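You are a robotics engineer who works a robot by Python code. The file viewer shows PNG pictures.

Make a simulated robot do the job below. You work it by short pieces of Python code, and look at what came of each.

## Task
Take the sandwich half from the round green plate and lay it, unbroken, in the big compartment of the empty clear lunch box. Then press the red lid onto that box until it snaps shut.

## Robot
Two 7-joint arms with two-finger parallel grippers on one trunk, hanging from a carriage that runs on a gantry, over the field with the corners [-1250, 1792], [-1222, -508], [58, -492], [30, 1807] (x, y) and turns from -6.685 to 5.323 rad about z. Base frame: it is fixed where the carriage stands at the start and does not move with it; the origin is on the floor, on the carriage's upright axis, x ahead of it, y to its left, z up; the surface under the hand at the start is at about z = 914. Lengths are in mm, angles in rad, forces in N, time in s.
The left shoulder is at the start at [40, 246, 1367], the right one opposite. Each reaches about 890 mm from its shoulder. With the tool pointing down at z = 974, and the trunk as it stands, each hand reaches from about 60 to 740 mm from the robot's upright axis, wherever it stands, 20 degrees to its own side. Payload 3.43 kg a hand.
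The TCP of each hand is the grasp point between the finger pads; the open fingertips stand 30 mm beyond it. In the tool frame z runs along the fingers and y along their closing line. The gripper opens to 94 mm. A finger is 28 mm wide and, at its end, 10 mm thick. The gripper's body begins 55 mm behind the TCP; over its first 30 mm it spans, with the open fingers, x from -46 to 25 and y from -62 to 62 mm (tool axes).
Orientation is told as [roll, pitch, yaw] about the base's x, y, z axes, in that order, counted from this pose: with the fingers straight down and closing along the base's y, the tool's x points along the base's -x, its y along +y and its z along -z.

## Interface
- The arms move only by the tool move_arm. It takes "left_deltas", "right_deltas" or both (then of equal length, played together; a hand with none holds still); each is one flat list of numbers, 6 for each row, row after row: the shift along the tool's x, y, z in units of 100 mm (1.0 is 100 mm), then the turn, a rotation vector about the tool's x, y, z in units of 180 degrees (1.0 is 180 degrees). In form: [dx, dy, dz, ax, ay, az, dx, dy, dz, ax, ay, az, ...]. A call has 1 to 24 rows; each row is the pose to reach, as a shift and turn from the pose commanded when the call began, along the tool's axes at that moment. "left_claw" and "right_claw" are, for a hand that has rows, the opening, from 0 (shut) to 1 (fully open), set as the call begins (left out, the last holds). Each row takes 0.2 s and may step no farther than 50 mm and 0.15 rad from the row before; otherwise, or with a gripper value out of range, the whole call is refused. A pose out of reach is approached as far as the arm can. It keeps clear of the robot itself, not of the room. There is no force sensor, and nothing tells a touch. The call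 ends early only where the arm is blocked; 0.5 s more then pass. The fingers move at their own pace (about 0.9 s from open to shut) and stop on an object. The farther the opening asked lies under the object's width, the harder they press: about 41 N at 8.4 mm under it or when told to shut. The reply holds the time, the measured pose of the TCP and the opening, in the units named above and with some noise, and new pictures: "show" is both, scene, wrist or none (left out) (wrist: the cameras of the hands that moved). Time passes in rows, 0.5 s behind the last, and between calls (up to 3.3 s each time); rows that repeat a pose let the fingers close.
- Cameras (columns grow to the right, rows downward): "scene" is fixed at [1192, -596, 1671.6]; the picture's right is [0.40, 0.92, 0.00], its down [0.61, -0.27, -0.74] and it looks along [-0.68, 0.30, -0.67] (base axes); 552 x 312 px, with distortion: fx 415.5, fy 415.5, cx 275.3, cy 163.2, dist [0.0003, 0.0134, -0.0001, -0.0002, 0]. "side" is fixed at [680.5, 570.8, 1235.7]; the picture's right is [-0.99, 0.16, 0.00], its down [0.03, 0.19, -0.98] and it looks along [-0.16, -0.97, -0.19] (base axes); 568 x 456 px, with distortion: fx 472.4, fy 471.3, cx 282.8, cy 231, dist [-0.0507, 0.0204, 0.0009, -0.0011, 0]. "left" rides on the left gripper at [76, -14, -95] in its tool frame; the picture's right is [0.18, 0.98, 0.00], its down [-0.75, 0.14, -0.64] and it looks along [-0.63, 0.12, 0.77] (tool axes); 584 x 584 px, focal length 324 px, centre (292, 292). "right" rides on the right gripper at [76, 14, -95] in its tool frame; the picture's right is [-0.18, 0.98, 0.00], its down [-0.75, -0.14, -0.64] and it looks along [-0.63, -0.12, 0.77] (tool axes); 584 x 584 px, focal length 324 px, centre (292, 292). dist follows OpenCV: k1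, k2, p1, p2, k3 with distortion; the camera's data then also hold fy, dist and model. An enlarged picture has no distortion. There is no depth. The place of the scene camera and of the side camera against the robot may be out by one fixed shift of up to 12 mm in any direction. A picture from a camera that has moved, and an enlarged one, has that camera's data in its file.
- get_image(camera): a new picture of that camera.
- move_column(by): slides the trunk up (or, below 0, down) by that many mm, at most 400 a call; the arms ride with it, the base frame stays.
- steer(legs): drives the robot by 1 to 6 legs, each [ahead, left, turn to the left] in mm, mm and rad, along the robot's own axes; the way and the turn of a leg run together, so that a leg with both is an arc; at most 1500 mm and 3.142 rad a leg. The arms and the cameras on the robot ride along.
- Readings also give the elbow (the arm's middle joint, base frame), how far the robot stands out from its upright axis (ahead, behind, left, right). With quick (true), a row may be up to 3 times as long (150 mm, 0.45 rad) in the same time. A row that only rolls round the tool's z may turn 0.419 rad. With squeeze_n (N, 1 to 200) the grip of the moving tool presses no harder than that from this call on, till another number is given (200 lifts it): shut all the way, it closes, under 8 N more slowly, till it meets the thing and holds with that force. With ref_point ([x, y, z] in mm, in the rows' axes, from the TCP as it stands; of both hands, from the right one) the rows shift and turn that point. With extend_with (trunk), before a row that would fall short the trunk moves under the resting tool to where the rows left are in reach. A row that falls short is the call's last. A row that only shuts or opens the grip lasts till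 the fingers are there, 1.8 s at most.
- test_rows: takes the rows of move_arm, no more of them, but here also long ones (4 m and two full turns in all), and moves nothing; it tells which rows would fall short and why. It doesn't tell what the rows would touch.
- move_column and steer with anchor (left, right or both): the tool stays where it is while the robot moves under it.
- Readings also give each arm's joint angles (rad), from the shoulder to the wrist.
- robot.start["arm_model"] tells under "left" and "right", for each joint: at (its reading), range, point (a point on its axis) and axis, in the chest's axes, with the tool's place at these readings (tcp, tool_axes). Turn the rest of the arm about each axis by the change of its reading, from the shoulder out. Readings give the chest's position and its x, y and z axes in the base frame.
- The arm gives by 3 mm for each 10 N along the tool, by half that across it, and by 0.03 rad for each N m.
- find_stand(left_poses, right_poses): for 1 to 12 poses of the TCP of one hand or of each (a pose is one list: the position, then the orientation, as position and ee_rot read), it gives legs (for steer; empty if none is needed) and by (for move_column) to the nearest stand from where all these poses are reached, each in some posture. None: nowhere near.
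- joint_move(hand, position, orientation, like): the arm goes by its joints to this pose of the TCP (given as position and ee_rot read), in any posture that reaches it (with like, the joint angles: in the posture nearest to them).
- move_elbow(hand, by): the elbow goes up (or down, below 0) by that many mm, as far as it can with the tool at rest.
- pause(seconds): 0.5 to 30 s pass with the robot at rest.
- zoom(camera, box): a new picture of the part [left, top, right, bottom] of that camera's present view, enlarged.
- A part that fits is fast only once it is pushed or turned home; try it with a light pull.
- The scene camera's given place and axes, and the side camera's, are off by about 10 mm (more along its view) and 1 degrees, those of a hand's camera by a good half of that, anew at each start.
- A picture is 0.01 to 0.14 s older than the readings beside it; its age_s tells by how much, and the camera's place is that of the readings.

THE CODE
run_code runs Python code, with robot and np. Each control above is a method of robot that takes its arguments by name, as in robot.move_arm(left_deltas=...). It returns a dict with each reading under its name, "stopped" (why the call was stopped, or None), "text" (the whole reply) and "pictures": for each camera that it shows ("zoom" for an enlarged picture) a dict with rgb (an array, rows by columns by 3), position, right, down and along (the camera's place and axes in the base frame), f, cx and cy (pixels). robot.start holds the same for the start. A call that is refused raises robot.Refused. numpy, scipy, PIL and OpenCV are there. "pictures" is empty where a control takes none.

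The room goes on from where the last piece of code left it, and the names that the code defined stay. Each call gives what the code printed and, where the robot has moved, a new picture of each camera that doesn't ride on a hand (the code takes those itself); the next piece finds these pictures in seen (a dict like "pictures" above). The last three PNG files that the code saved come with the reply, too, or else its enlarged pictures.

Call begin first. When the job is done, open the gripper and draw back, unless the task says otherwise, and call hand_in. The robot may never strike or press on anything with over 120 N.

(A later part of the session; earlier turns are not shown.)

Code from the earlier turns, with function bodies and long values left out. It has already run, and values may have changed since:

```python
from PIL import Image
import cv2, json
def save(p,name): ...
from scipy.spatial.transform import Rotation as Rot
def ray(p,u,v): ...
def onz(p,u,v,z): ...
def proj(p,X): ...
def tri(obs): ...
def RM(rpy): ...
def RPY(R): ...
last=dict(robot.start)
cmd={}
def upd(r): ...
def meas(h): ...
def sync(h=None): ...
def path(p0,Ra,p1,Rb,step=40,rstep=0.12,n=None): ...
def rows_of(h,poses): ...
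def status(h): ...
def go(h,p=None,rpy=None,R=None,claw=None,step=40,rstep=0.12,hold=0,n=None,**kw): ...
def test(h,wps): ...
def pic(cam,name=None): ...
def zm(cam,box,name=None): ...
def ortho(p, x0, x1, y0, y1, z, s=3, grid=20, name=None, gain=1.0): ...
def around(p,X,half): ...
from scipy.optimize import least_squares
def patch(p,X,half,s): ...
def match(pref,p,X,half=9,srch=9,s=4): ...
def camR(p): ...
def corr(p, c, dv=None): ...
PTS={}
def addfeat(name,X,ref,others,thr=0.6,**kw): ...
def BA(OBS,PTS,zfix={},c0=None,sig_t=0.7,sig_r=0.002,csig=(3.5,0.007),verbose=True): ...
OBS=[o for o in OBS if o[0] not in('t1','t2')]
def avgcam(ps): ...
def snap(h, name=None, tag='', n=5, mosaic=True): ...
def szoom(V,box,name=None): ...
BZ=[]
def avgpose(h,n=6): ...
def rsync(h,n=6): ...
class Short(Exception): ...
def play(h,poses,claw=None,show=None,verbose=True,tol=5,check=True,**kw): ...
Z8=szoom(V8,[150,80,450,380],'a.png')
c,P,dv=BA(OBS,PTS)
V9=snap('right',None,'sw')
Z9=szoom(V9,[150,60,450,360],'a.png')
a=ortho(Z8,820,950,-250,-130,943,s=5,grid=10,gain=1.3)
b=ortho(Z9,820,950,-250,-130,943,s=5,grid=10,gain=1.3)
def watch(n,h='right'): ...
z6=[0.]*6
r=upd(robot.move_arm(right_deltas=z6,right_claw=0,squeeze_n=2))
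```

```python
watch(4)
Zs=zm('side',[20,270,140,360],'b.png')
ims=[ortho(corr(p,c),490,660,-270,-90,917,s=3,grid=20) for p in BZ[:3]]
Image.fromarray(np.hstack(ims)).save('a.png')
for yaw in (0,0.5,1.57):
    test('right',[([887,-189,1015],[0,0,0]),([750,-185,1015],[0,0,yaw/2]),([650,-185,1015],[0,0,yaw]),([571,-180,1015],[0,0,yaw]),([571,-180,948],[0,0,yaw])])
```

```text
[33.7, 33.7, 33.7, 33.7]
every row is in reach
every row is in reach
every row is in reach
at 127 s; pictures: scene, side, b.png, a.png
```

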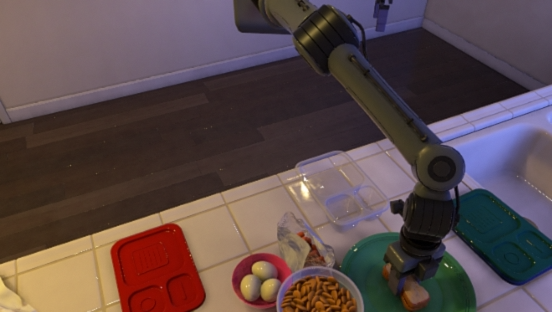

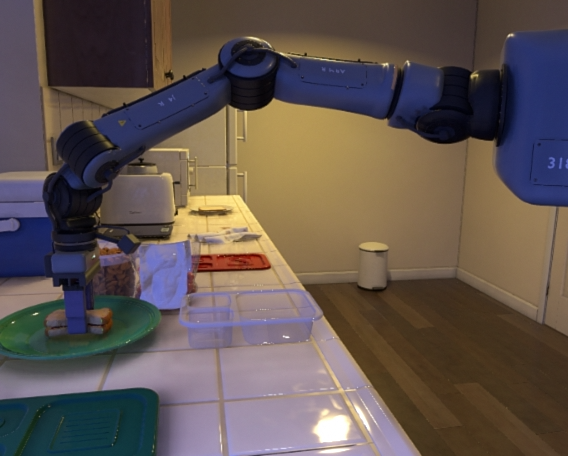

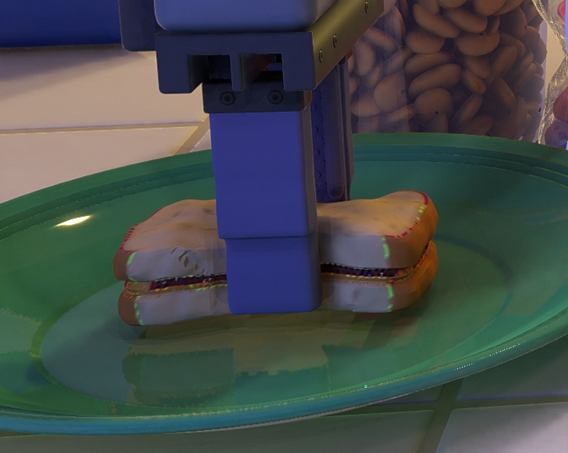

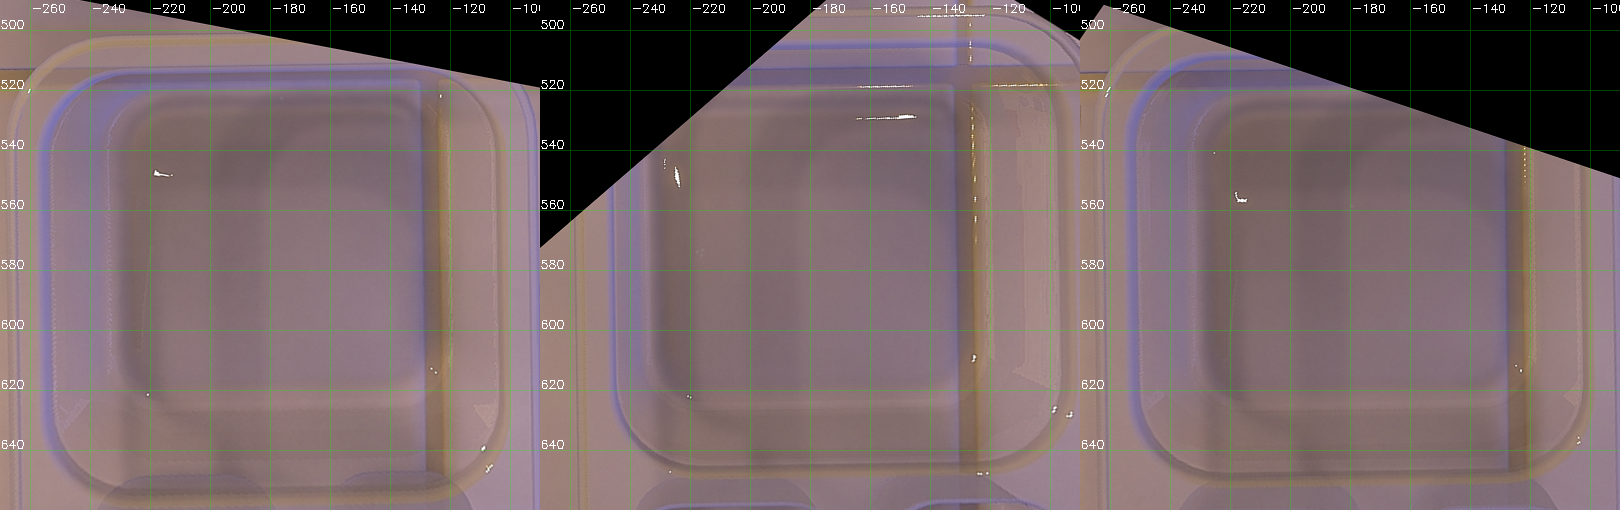

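```python
_play=play
def play(*a,**k):
    import io,contextlib
    b=io.StringIO()
    try:
        with contextlib.redirect_stdout(b): r=_play(*a,**k)
    finally:
        print('\n'.join(l for l in b.getvalue().split('\n') if l and 'joints allow a turn' not in l or l.count("', '")+l.count('", ')+l.count("', \"")>0 ),end='\n' if b.getvalue().strip() else '')
    return r
go('right',[887,-189,1015],step=8)
go('right',[700,-182,1015],[0,0,0.8],step=14,rstep=0.06)
print(last['right_opening'])
go('right',[572,-177.5,1015],[0,0,1.58],step=12,rstep=0.06)
V=snap('right','a.png','sw')
Zs=zm('side',[170,220,350,370],'b.png')
ortho(corr(V,c),480,680,-280,-80,960,s=3.5,grid=20,name='c.png')
```

```text
right pos [ 888.  -190.1 1014. ] rot [0.004, -0.008, -0.019] open 33.7 elbow [604.8, -253.0, 1368.5] t 128.7
right pos [ 701.4 -183.4 1013.2] rot [0.0, -0.003, 0.802] open 33.7 elbow [532.5, -350.4, 1452.9] t 131.9
33.7
right pos [ 572.7 -181.2 1013.3] rot [-0.002, 0.0, 1.586] open 33.7 elbow [499.6, -356.2, 1496.9] t 135.2
at 136 s; pictures: scene, side, a.png, b.png, c.png
```

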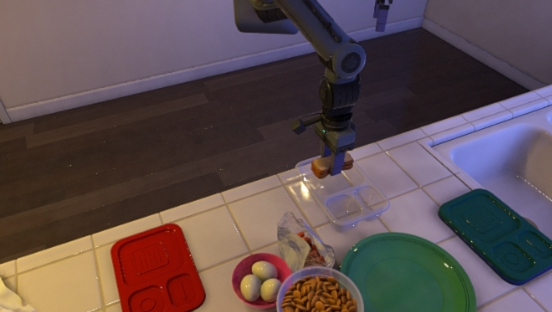

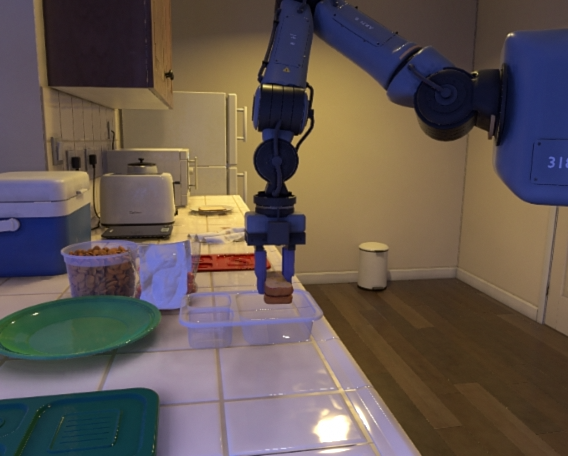

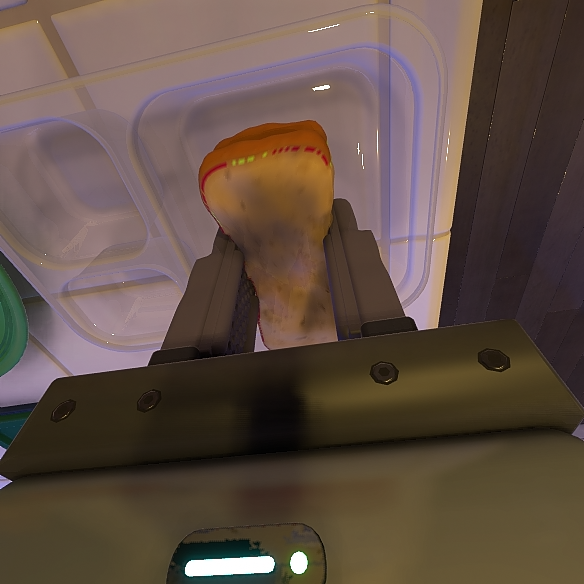

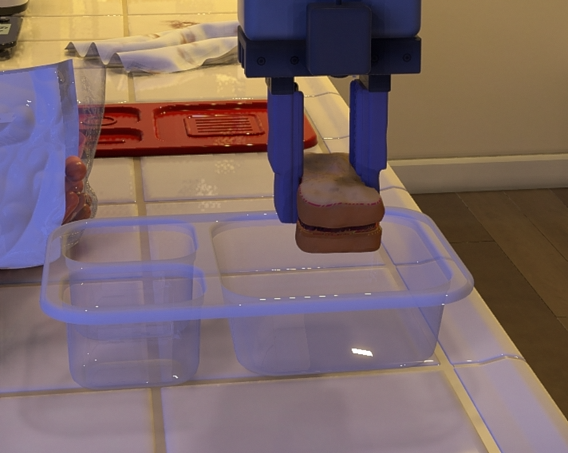

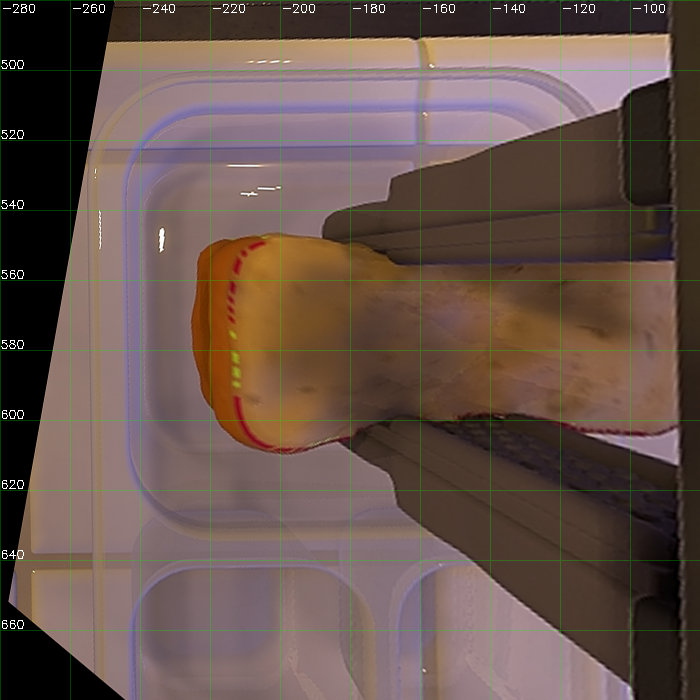

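```python
cmd['right']=(meas('right')[0],cmd['right'][1])
go('right',[572,-177,1000],step=6)
go('right',[572,-177,975],step=6)
go('right',[572,-177,954],step=5)
V=snap('right','a.png','sw')
Zs=zm('side',[220,270,330,360],'b.png')
ortho(corr(V,c),480,680,-280,-80,920,s=3.5,grid=20,name='c.png')
```

```text
right pos [ 571.1 -175.7 1000.3] rot [-0.003, 0.0, 1.585] open 33.7 elbow [511.9, -351.4, 1483.4] t 136.8
right pos [ 573.2 -176.2  975. ] rot [-0.003, 0.0, 1.585] open 33.7 elbow [528.1, -350.4, 1462.6] t 138.2
right pos [ 573.  -176.8  954.5] rot [-0.003, 0.0, 1.585] open 33.7 elbow [539.7, -350.5, 1446.4] t 139.5
at 140 s; pictures: scene, side, a.png, b.png, c.png
```

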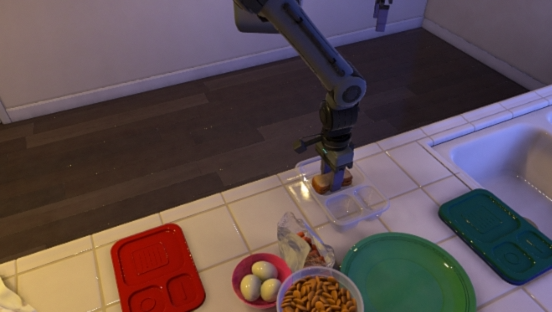

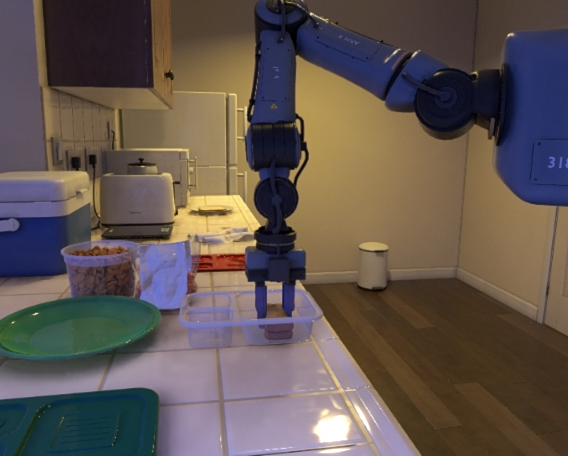

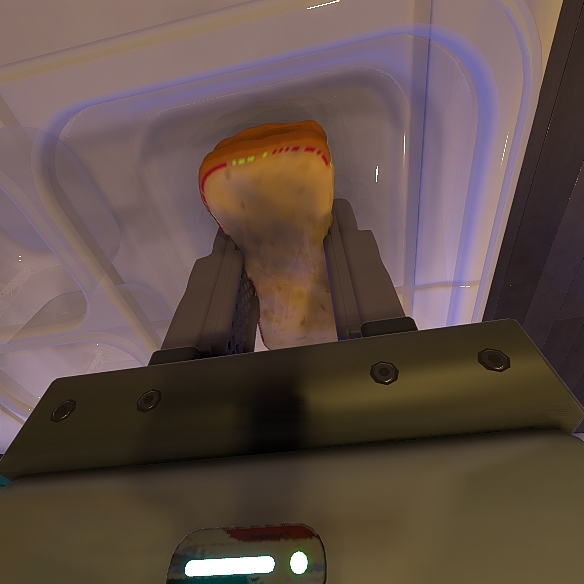

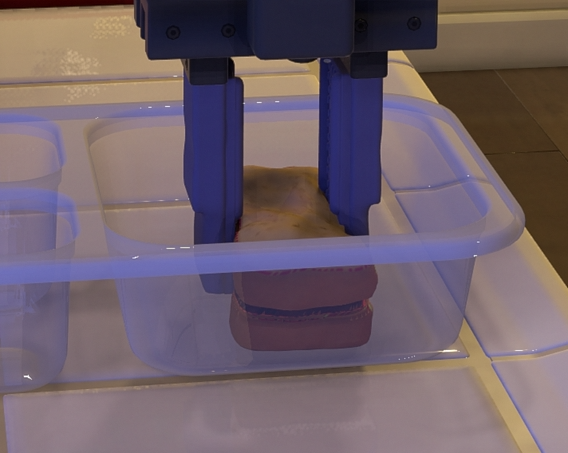

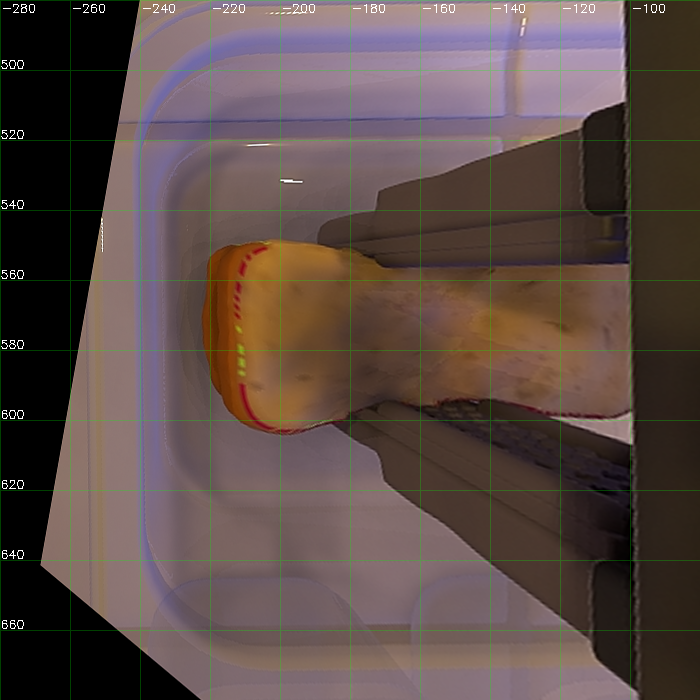

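```python
go('right',[572,-177.5,948.5],step=2)
Zs=zm('side',[220,270,330,360],'a.png')
r=upd(robot.move_arm(right_deltas=z6*2,right_claw=58/94)); print(r['right_opening']); watch(2)
go('right',[572,-177.5,1020],step=10)
go('right',[590,-177.5,1100],step=25)
V=snap('right','c.png','box')
Zs=zm('side',[170,260,330,370],'b.png')
```

```text
right pos [ 572.5 -175.6  947.9] rot [-0.003, 0.0, 1.585] open 33.7 elbow [540.1, -348.1, 1442.8] t 141.3
57.6
[57.6, 57.6]
right pos [ 572.1 -177.3 1020.1] rot [-0.003, -0.002, 1.585] open 57.6 elbow [494.3, -356.6, 1497.6] t 145.5
right pos [ 589.1 -177.5 1099.8] rot [-0.003, -0.002, 1.585] open 57.6 elbow [450.6, -395.2, 1503.6] t 146.8
at 148 s; pictures: scene, side, a.png, c.png, b.png
```

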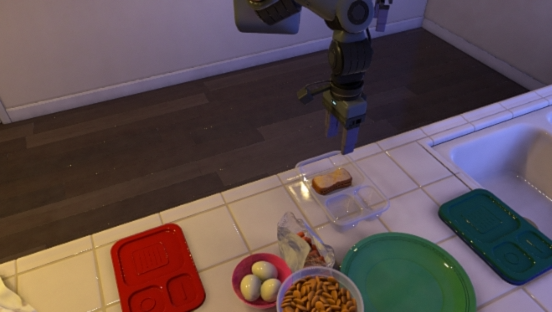

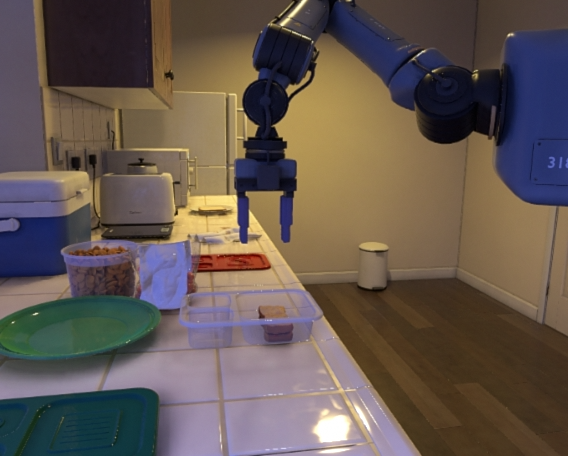

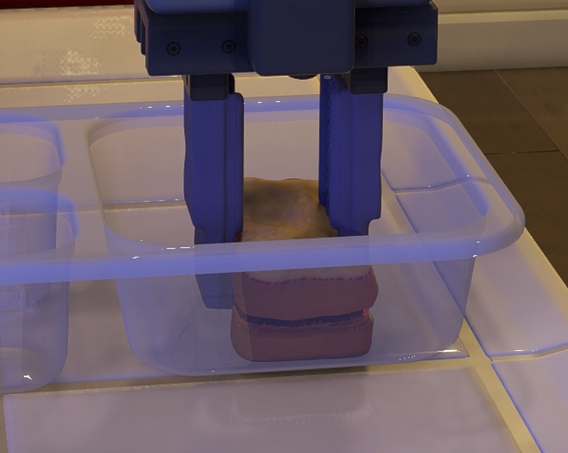

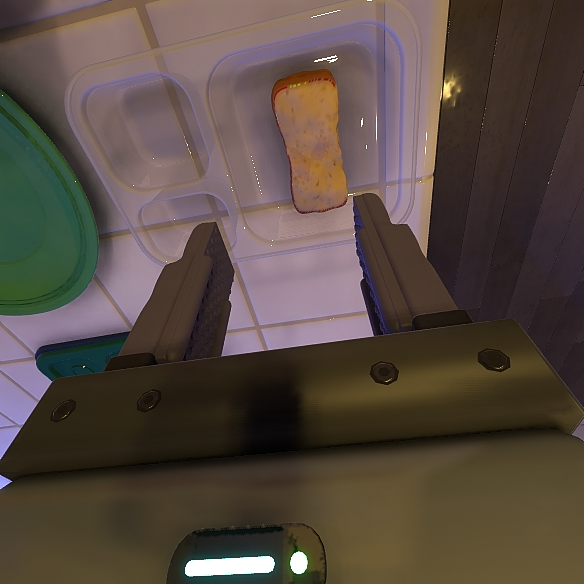

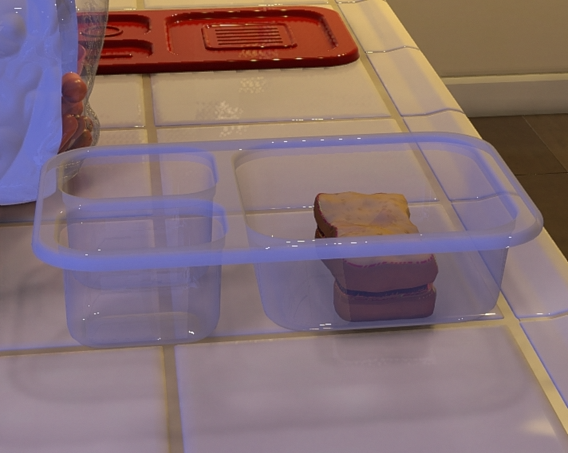

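```python
go('right',[620,-177.5,1110],[0,0,1.3],claw=1.0,squeeze_n=200)
r=upd(robot.steer(legs=[[0,0,-0.85]])); print(r['text'])
hd=last['robot x, y, heading']; print(hd)
d=np.array([40-hd[0],-190-hd[1]]); ca,sa=np.cos(hd[2]),np.sin(hd[2])
r=upd(robot.steer(legs=[[float(ca*d[0]+sa*d[1]),float(-sa*d[0]+ca*d[1]),0]])); print(r['text'])
rsync('right'); rsync('left')
for yaw in (1.57,-1.57,0):
    test('right',[([600,-640,1100],[0,0,yaw/2]),([658,-667,1050],[0,0,yaw]),([658,-667,945],[0,0,yaw]),([658,-667,1080],[0,0,yaw]),([560,-430,1080],[0,0,yaw]),([637,-210,1080],[0,0,yaw]),([637,-210,985],[0,0,yaw])])
```

```text
right pos [ 620.2 -176.6 1110.6] rot [0.001, -0.002, 1.305] open 93.8 elbow [468.6, -398.1, 1489.4] t 148.5
time_s: 151.1
left_position: [355.9, 66.6, 1120.2]
left_ee_rot: [-0.001, -0.001, 0.205]
left_opening: 94.0
left_joint angles: [2.543, 0.302, -2.297, 2.321, -0.712, 0.464, -2.836]
left_elbow: [219.2, 267.2, 1559.3]
right_position: [373.7, -578.1, 1111.7]
right_ee_rot: [0.0, -0.004, 0.468]
right_opening: 93.8
right_joint angles: [0.532, 2.299, -0.785, 2.272, -1.068, 0.382, 1.648]
right_elbow: [102.7, -615.1, 1488.7]
trunk travel left (down, up): [-529.0, 252.0]
robot x, y, heading: [41.5, -99.8, 0.205]
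stands out: [389.0, 123.0, 404.0, 597.0]
chest position: [45.1, -100.9, 1296.3]
chest axes: [[0.9793, 0.2023, 0.0], [-0.2023, 0.9793, 0.0001], [0.0, -0.0001, 1.0]]
[41.5, -99.8, 0.205]
time_s: 152.5
left_position: [353.9, -22.0, 1120.1]
left_ee_rot: [-0.001, -0.001, 0.203]
left_opening: 94.0
left_joint angles: [2.543, 0.302, -2.297, 2.321, -0.712, 0.464, -2.836]
left_elbow: [216.6, 180.0, 1557.2]
right_position: [370.2, -667.7, 1110.3]
right_ee_rot: [-0.002, -0.003, 0.467]
right_opening: 93.8
right_joint angles: [0.532, 2.297, -0.785, 2.272, -1.068, 0.382, 1.648]
right_elbow: [103.3, -702.4, 1489.5]
trunk travel left (down, up): [-529.0, 252.0]
robot x, y, heading: [46.6, -188.9, 0.204]
stands out: [389.0, 123.0, 404.0, 598.0]
chest position: [43.0, -190.0, 1295.1]
chest axes: [[0.9796, 0.2008, -0.0001], [-0.2008, 0.9796, -0.0003], [0.0, 0.0003, 1.0]]
sync right [ 370.2 -667.9 1110.1] [0.0, -0.003, 0.467]
sync left [ 353.9  -22.1 1120.1] [-0.001, -0.001, 0.203]
right hand would fall short: row 6, 7 (row 6: joint 1, 2 at its end (1 is at the shoulder); short by 92.0 mm and 0.0 rad; another posture of the arm reaches the last pose; with extend_with the robot looks for a place from which the rows are in reach)
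right hand would fall short: row 2, 3, 4, 5, 6, 7 (row 2: joint 5, 7 at its end (1 is at the shoulder); short by 44.0 mm and 0.436 rad; another posture of the arm reaches the last pose; with extend_with the robot looks for a place from which the rows are in reach)
right hand would fall short: row 6, 7 (row 6: joint 1, 2 at its end (1 is at the shoulder); short by 91.0 mm and 0.0 rad; another posture of the arm reaches the last pose; with extend_with the robot looks for a place from which the rows are in reach)
at 159 s; pictures: scene, side
```

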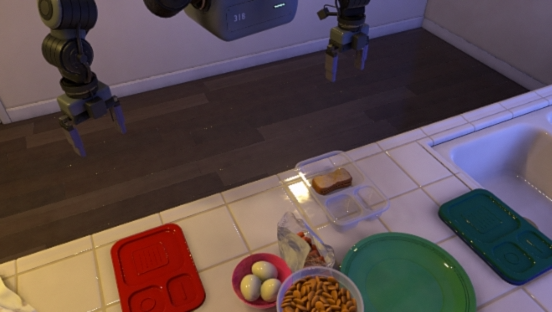

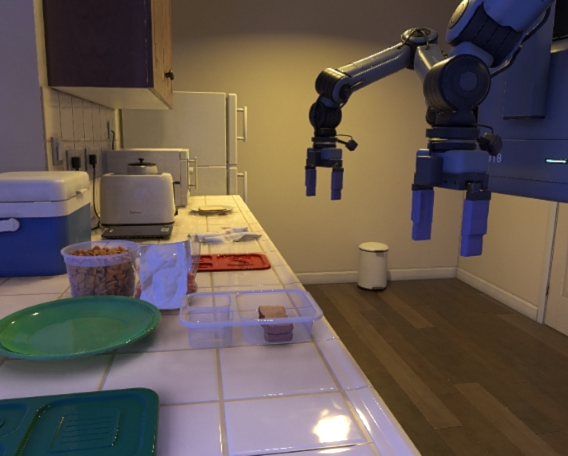

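```python
LD=[640,-636,922]
L=[];LZ=[]
for pos,yaw in (([590,-650,1100],0.0),([620,-610,1100],0.8),([650,-630,1100],1.57),([658,-660,1020],1.57),([640,-640,1020],0.3)):
    go('right',pos,[0,0,yaw]); V=snap('right',None,'lid'); L.append(V); LZ.append(szoom(V,around(V,[670,-636,922] if pos[2]<1050 else LD,160)))
ims=[ortho(corr(p,c),505,765,-730,-545,922,s=2.7,grid=20,gain=1.4) for p in LZ]
Image.fromarray(np.hstack(ims[:3])).save('a.png');Image.fromarray(np.hstack(ims[3:])).save('b.png')
save(LZ[3],'c.png')
```

```text
right pos [ 591.  -651.  1100.2] rot [0.001, 0.003, -0.002] open 93.8 elbow [308.3, -670.2, 1449.8] t 160.4
right pos [ 622.2 -609.3 1101.3] rot [0.001, 0.005, 0.798] open 93.8 elbow [339.9, -626.4, 1472.7] t 163.1
right pos [ 649.6 -629.3 1101.4] rot [0.003, 0.0, 1.572] open 93.8 elbow [364.0, -602.2, 1475.0] t 165.6
right pos [ 657.  -660.  1022.3] rot [0.001, 0.001, 1.57] open 93.8 elbow [385.0, -614.0, 1424.6] t 167.4
right pos [ 638.7 -639.6 1021.1] rot [-0.007, 0.002, 0.298] open 93.8 elbow [366.9, -647.2, 1398.5] t 170.7
at 172 s; pictures: scene, side, a.png, b.png, c.png
```

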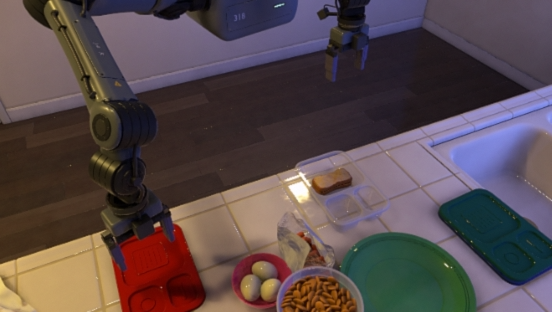

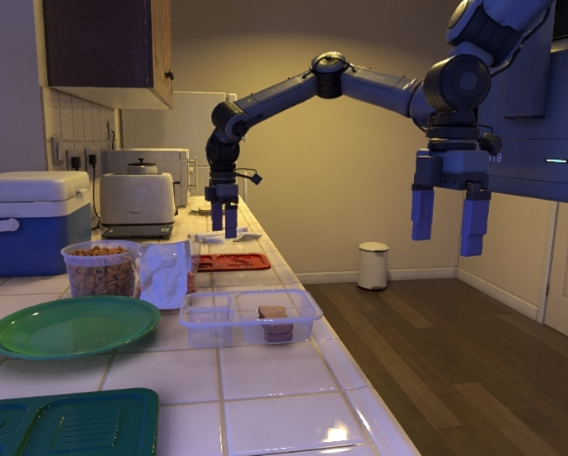

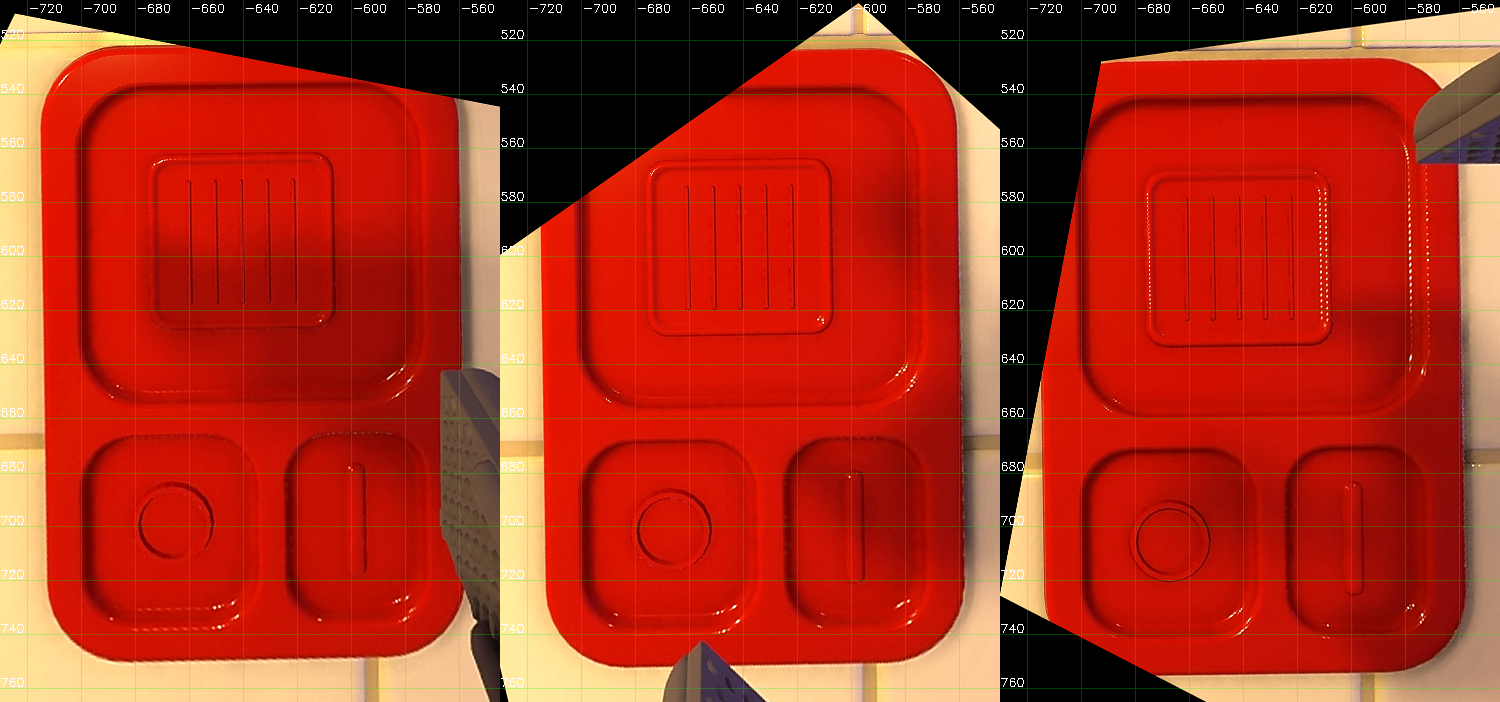

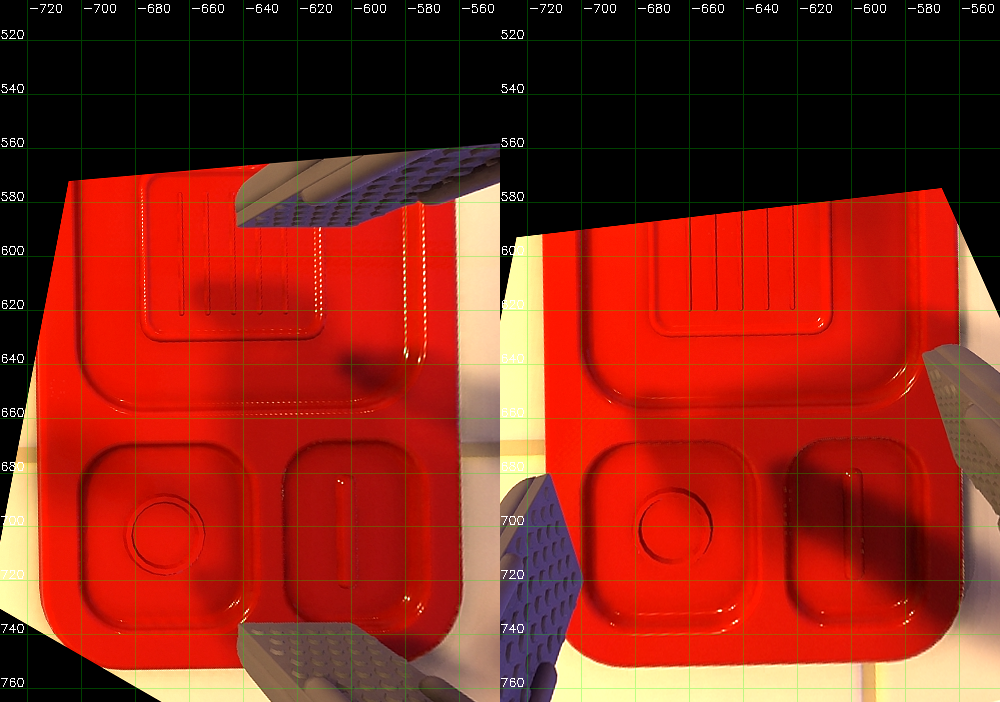

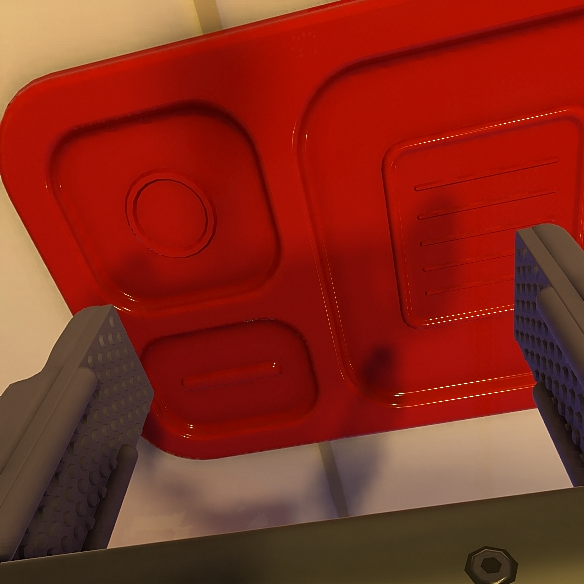

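```python
def match2(pref,p,X,cc,half=9,srch=9,s=4):
    uv,sc=match(corr(pref,cc),corr(p,cc),X,half,srch,s); return uv,sc
def addf(name,X,ref,others,cc,thr=0.55,**kw):
    global OBS
    OBS=[o for o in OBS if o[0]!=name]
    new=[(name,ref,proj(corr(ref,cc),X)[0])]; sc=[]
    for p in others:
        uv,s=match2(ref,p,X,cc,**kw); sc.append(round(s,2))
        if s>thr: new.append((name,p,uv))
    print(name,sc)
    if len(new)>1: OBS+=new; PTS[name]=np.array(X,float)
o=[LZ[0],LZ[2],LZ[3],LZ[4]]
addf('l_circ',(701,-666,919),LZ[1],o,c,half=17,srch=8)
addf('l_lines',(620,-641,920),LZ[1],o,c,half=14,srch=7)
addf('l_lines0',(577,-641,920),LZ[1],o[:2],c,half=14,srch=7)
addf('l_bar',(700,-599,919),LZ[1],o,c,half=24,srch=8)
addf('l_sq1',(626,-671,920),LZ[1],o,c,half=9,srch=7)
addf('l_sq2',(626,-611,920),LZ[1],o,c,half=9,srch=7)
addf('l_c1',(672,-693,922),LZ[1],o,c,half=11,srch=7)
addf('l_c2',(672,-618,922),LZ[1],o,c,half=11,srch=7)
ims=[ortho(corr(p,c),470,900,-820,-400,914,s=1.1,grid=50) for p in L]
Image.fromarray(np.vstack([np.hstack(ims[:3]),np.hstack(ims[3:]+ims[:1])])).save('a.png')
c2,P,dv=BA(OBS,PTS,sig_t=0.5,sig_r=0.0012)
```

```text
l_circ [0.95, 0.88, 0.78, 0.94]
l_lines [0.89, 0.9, 0.7, 0.96]
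l_lines0 [0.95, 0.91]
l_bar [0.94, 0.94, 0.76, 0.66]
l_sq1 [0.75, 0.9, 0.85, 0.95]
l_sq2 [0.66, 0.56, 0.42, 0.84]
l_c1 [0.99, 0.98, 0.97, 0.99]
l_c2 [0.94, 0.95, 0.94, 0.71]
cam [1.37, 2.86, 2.32] [0.0035, 0.0005, 0.0072] sd [0.75, 2.56, 2.99] [0.0028, 0.0027, 0.0038] rms 0.5180115977154185
l_bar [ 702.4 -597.5  915.2] [0.7 0.6 4.1]
l_c1 [ 673.6 -693.   918.3] [0.6 0.6 4.1]
l_c2 [ 673.8 -616.6  918.2] [0.6 0.5 4.1]
l_circ [ 702.8 -665.6  915.6] [0.7 0.5 4.1]
l_lines [ 621.2 -640.   915.6] [0.4 0.4 4.1]
l_lines0 [ 577.4 -639.8  915.9] [0.5 0.5 4.2]
l_sq1 [ 627.2 -670.5  915.6] [0.5 0.5 4.1]
l_sq2 [ 627.4 -609.6  916. ] [0.5 0.5 4.2]
sw0 [ 856.7 -197.2  944.7] [0.7 0.5 4.1]
sw1 [ 873.2 -177.5  946.7] [0.7 0.5 4.1]
sw2 [ 901.8 -177.9  943.4] [0.8 0.5 4.1]
sw3 [ 912.1 -192.3  946.9] [0.9 0.5 4.1]
sw4 [ 905.2 -199.1  946.8] [0.9 0.6 4.1]
sw5 [ 886.8 -189.6  943.8] [0.8 0.5 4.1]
at 172 s; pictures: a.png
```

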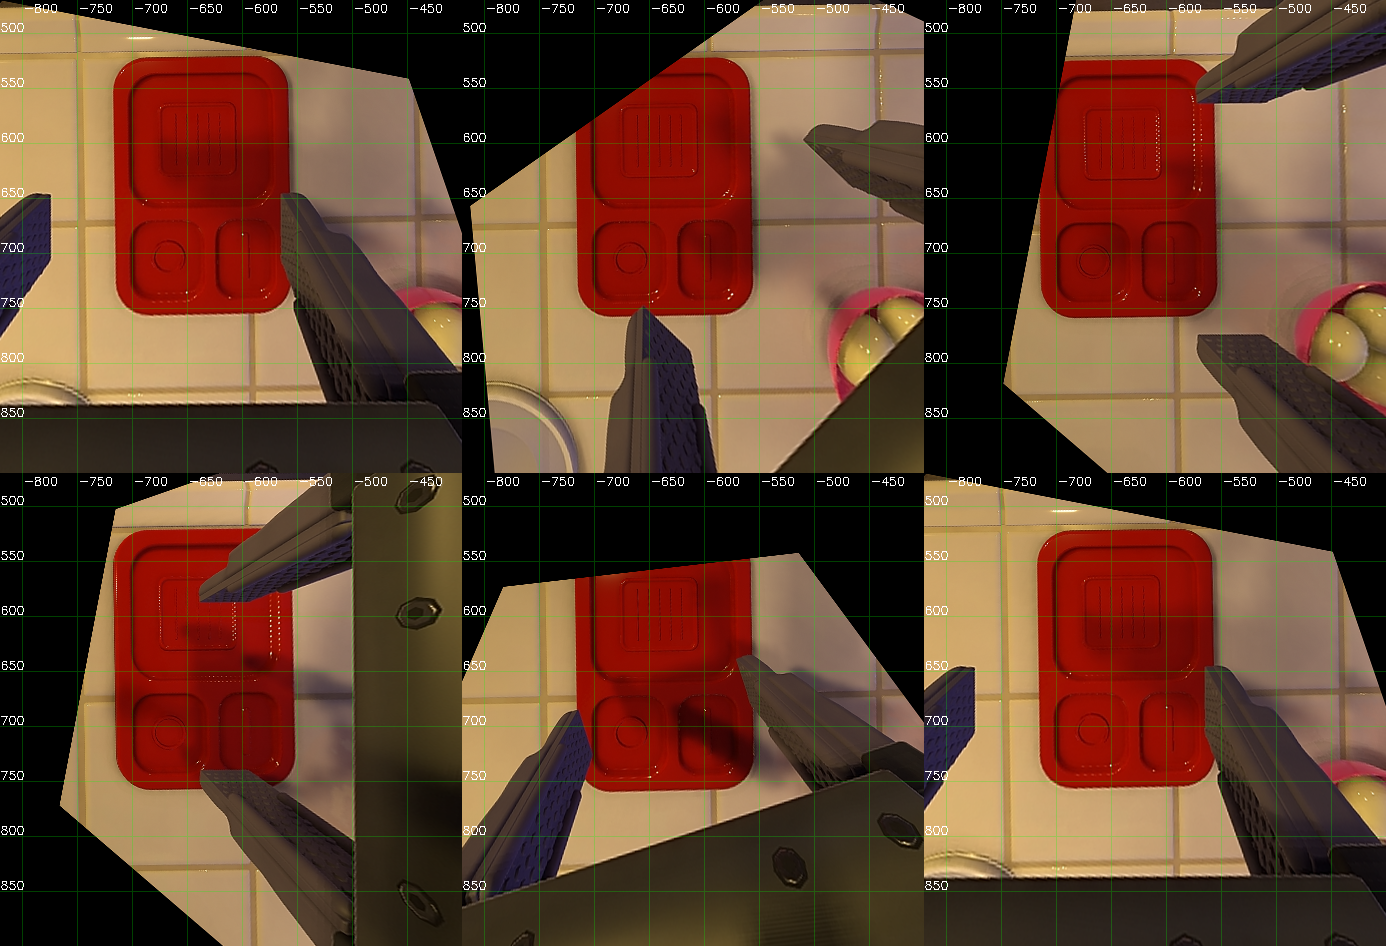

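```python
addf('t_a',(672,-744,914),L[0],[L[1]],c2,half=14,srch=8,s=2)
addf('t_b',(824,-742,914),L[1],[L[2]],c2,half=14,srch=8,s=2)
addf('t_c',(826,-588,914),L[2],[L[1]],c2,half=14,srch=8,s=2)
addf('t_d',(669,-437,914),L[1],[L[0],L[2]],c2,half=12,srch=8,s=2)
addf('t_e',(516,-592,914),L[1],[L[0],L[2],L[3]],c2,half=8,srch=6,s=2)
addf('t_f',(518,-745,914),L[0],[L[1]],c2,half=12,srch=8,s=2)
addf('t_g',(670,-553,914),L[1],[L[2],L[3]],c2,half=8,srch=6,s=3)
addf('t_h',(757,-592,914),L[4],[L[0],L[1],L[2]],c2,half=8,srch=6,s=3)
c3,P,dv=BA(OBS,PTS,sig_t=0.5,sig_r=0.0012)
```

```text
t_a [0.92]
t_b [0]
t_c [0.81]
t_d [0.64, 0.67]
t_e [0.32, 0.6, 0.54]
t_f [0]
t_g [0.84, 0.73]
t_h [0.97, 0.98, 0.97]
cam [1.36, 3.28, 2.61] [0.0053, 0.0004, 0.0075] sd [0.68, 2.6, 3.05] [0.0022, 0.0026, 0.0035] rms 0.592750064062908
l_bar [ 702.4 -597.5  915.2] [0.7 0.6 4.2]
l_c1 [ 673.5 -692.9  918.5] [0.6 0.6 4.2]
l_c2 [ 673.8 -616.6  918.2] [0.6 0.5 4.2]
l_circ [ 702.7 -665.5  915.7] [0.7 0.5 4.2]
l_lines [ 621.2 -640.   915.7] [0.4 0.4 4.2]
l_lines0 [ 577.4 -639.8  916.3] [0.5 0.5 4.3]
l_sq1 [ 627.2 -670.5  915.8] [0.5 0.5 4.2]
l_sq2 [ 627.4 -609.6  916.3] [0.5 0.5 4.3]
sw0 [ 856.8 -197.3  944.6] [0.7 0.5 4.2]
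sw1 [ 873.3 -177.5  946.5] [0.7 0.5 4.2]
sw2 [ 901.9 -177.9  943.2] [0.8 0.5 4.1]
sw3 [ 912.2 -192.4  946.6] [0.9 0.5 4.2]
sw4 [ 905.4 -199.2  946.5] [0.9 0.5 4.2]
sw5 [ 887.  -189.7  943.5] [0.8 0.5 4.2]
t_a [ 675.7 -746.   909. ] [1.7 1.4 5.4]
t_c [ 826.2 -587.4  911.3] [1.8 1.1 4.6]
t_d [ 671.2 -433.9  910.5] [1.  1.5 4.4]
t_e [ 516.3 -591.9  913.8] [0.8 0.8 4.5]
t_g [ 670.6 -553.1  916.4] [0.6 0.8 4.3]
t_h [ 753.5 -592.6  916.4] [1.  0.7 4.3]
at 172 s; pictures: none, as the robot has not moved
```

```python
c=c3
def redmask(im):
    f=im.astype(float); return (f[...,0]>40)&(f[...,1]<0.32*f[...,0])&(f[...,2]<0.4*f[...,0])
def rrsd(q,a,b,r):
    d=np.abs(q)-np.array([a-r,b-r]); return np.linalg.norm(np.maximum(d,0),axis=1)+np.minimum(d.max(1),0)-r
def contour(p):
    m=redmask(p['rgb']).astype(np.uint8); m=cv2.morphologyEx(m,cv2.MORPH_CLOSE,np.ones((3,3)))
    cs,_=cv2.findContours(m,cv2.RETR_EXTERNAL,cv2.CHAIN_APPROX_NONE); k=max(cs,key=cv2.contourArea)[:,0].astype(float)
    H,W=m.shape; k=k[(k[:,0]>2)&(k[:,1]>2)&(k[:,0]<W-3)&(k[:,1]<H-3)]
    return k
def rays(p,uv):
    d=np.array(p['along'])[None]+((uv[:,0]-p['cx'])/p['f'])[:,None]*np.array(p['right'])+((uv[:,1]-p['cy'])/p['f'])[:,None]*np.array(p['down'])
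    return np.array(p['position']),d
data=[]
for p in LZ:
    q=corr(p,c,dv.get(p['vid'])); k=contour(p)[::3]; data.append(rays(q,k))
def lidres(x,z0=914):
    out=[]
    for o,d in data:
        sds=[]
        for z in (z0,x[6]):
            X=o+d*((z-o[2])/d[:,2])[:,None]; ca,sa=np.cos(x[2]),np.sin(x[2]); q=(X[:,:2]-x[:2])@np.array([[ca,-sa],[sa,ca]])
            sds.append(rrsd(q,x[3],x[4],x[5]))
        out.append(np.minimum(*sds))
    return np.concatenate(out)
s=least_squares(lidres,[637,-636,0.01,114,77,28,921],loss='cauchy',f_scale=0.4); print(np.round(s.x,3).tolist(),np.median(np.abs(s.fun)))
LID=s.x
ims=[ortho(corr(p,c,dv.get(p['vid'])),620,760,-720,-620,921,s=5,grid=10,gain=1.5) for p in (LZ[1],LZ[3],LZ[4])]
Image.fromarray(np.hstack(ims)).save('a.png')
zm('side',[190,225,280,300],'b.png')
```

```text
[638.614, -635.931, 0.011, 115.409, 78.607, 29.695, 917.467] 0.20459422045811237
at 172 s; pictures: a.png, b.png
```

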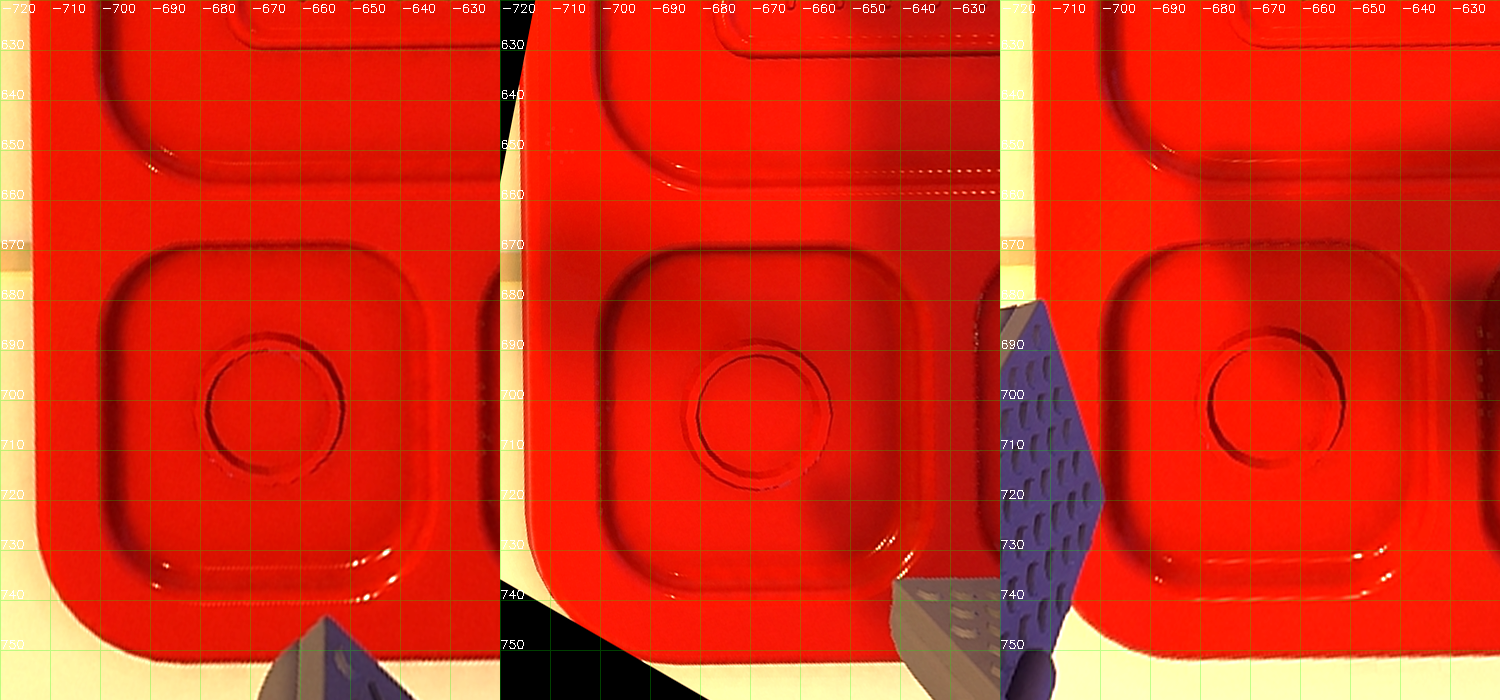

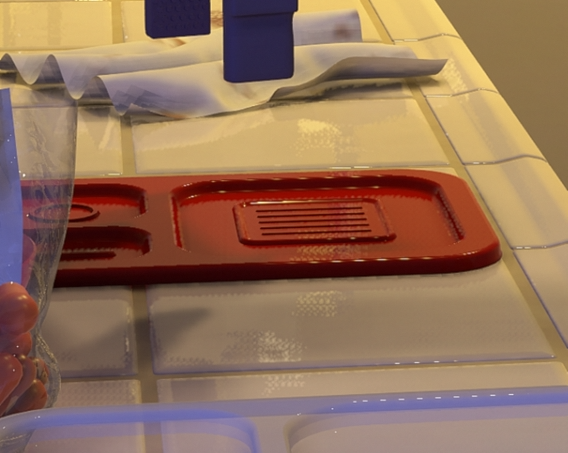

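```python
def fine(h,p,rpy=None,R=None,it=3,tol=0.5,rtol=0.003,**kw):
    # reach the measured pose p by correcting what is left over
    p=np.array(p,float); Rt=R if R is not None else (RM(rpy) if rpy is not None else cmd[h][1])
    go(h,p,R=Rt,verbose=False,**kw)
    for i in range(it):
        pm,Rm=avgpose(h,3); er=Rot.from_matrix(Rm.T@Rt).as_rotvec()
        if np.linalg.norm(pm-p)<tol and np.linalg.norm(er)<rtol: break
        cmd[h]=(pm,Rm); go(h,p,R=Rt,verbose=False)
    pm,Rm=avgpose(h,3); print('at',pm,np.round(RPY(Rm),4).tolist(),'open',last[h+'_opening']); return pm,Rm
def play(*a,**k):
    import io,contextlib
    b=io.StringIO()
    try:
        with contextlib.redirect_stdout(b): r=_play(*a,**k)
    finally:
        t=[l for l in b.getvalue().split('\n') if l and not(l.startswith('MSG ["right joints allow') and l.endswith(']"]') and l.count('"')==2) and not(l.startswith('MSG ["left joints allow') and l.count('"')==2)]
        if t: print('\n'.join(t))
    return r
YAW=np.pi/2+0.011
go('right',[663.5,-665.5,1000],[0,0,YAW],claw=27/94)
fine('right',[663.5,-665.5,958],[0,0,YAW],step=10)
V=snap('right',None,'lid'); Z=szoom(V,[180,120,400,340],'a.png')
ortho(corr(Z,c),620,710,-710,-620,925,s=7,grid=10,gain=1.5,name='c.png')
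zm('side',[190,225,280,300],'b.png')
```

```text
right pos [ 663.4 -665.1 1001.5] rot [-0.001, 0.003, 1.586] open 27.1 elbow [395.6, -609.3, 1406.8] t 174.1
at [ 663.1 -665.7  958.6] [0.006, 0.001, 1.582] open 27.1
at 184 s; pictures: scene, side, a.png, c.png, b.png
```

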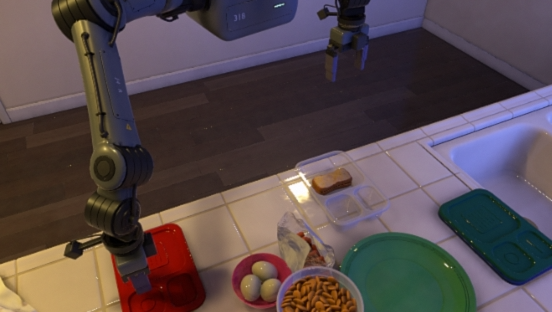

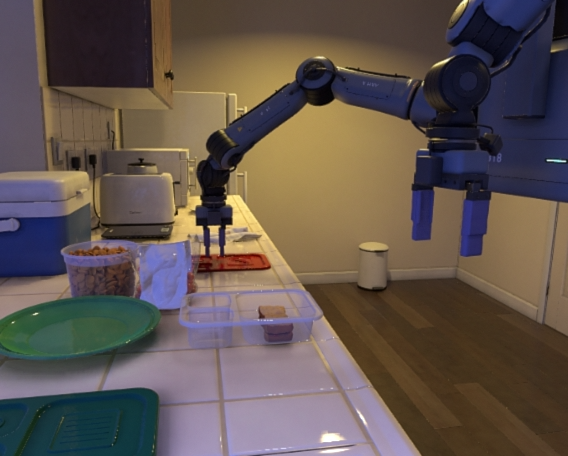

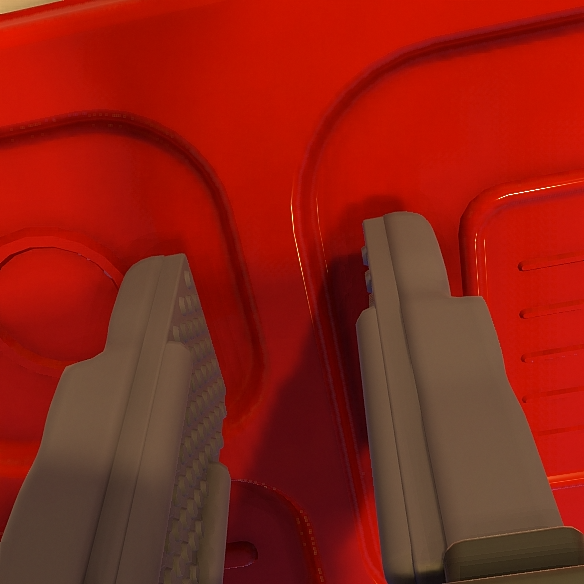

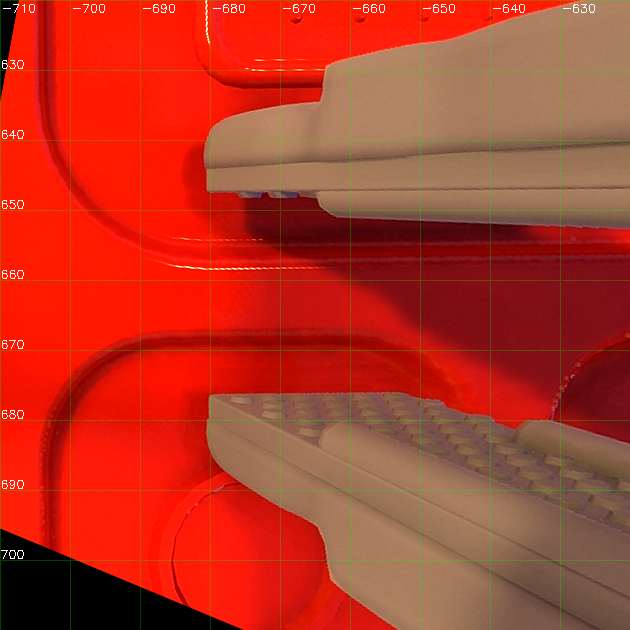

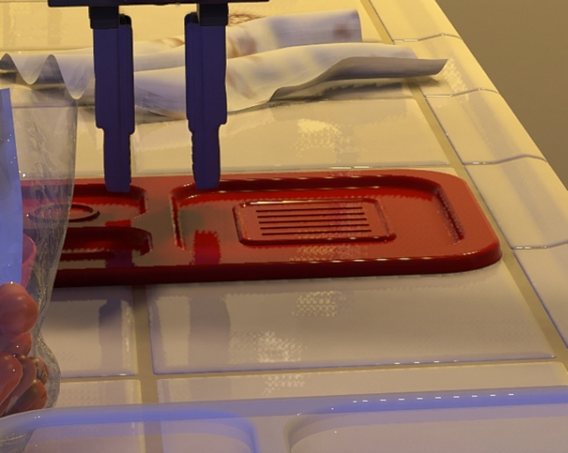

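```python
def rel(h,d,n=None,**kw):
    return go(h,cmd[h][0]+np.array(d,float),n=n,verbose=False,**kw)
rel('right',[1.2,0,-2])
log=[]
for i in range(10):
    rel('right',[0,0,-1.5],tol=8); pm,Rm=avgpose('right',2); e=pm[2]-cmd['right'][0][2]
    print(round(cmd['right'][0][2],1),pm,round(e,1),np.round(RPY(Rm),3).tolist())
    log.append(e)
    if e>log[0]+2.2: break
V=snap('right',None,'lid'); Z=szoom(V,[180,120,400,340],'a.png')
zm('side',[190,225,280,300],'b.png')
```

```text
954.5 [ 664.7 -663.6  954.8] 0.3 [0.006, 0.001, 1.584]
953.0 [ 665.4 -666.   952.9] -0.1 [0.006, 0.001, 1.584]
951.5 [ 665.9 -666.4  952.5] 1.0 [0.006, 0.001, 1.584]
950.0 [ 665.6 -665.   950.4] 0.4 [0.006, 0.001, 1.584]
948.5 [ 664.9 -665.9  950. ] 1.5 [0.006, 0.001, 1.584]
947.0 [ 665.7 -664.3  949.1] 2.1 [0.006, 0.001, 1.584]
945.5 [ 665.  -665.8  947.6] 2.1 [0.005, 0.001, 1.584]
944.0 [ 665.2 -665.8  947.5] 3.5 [0.004, 0.001, 1.584]
at 197 s; pictures: scene, side, a.png, b.png
```

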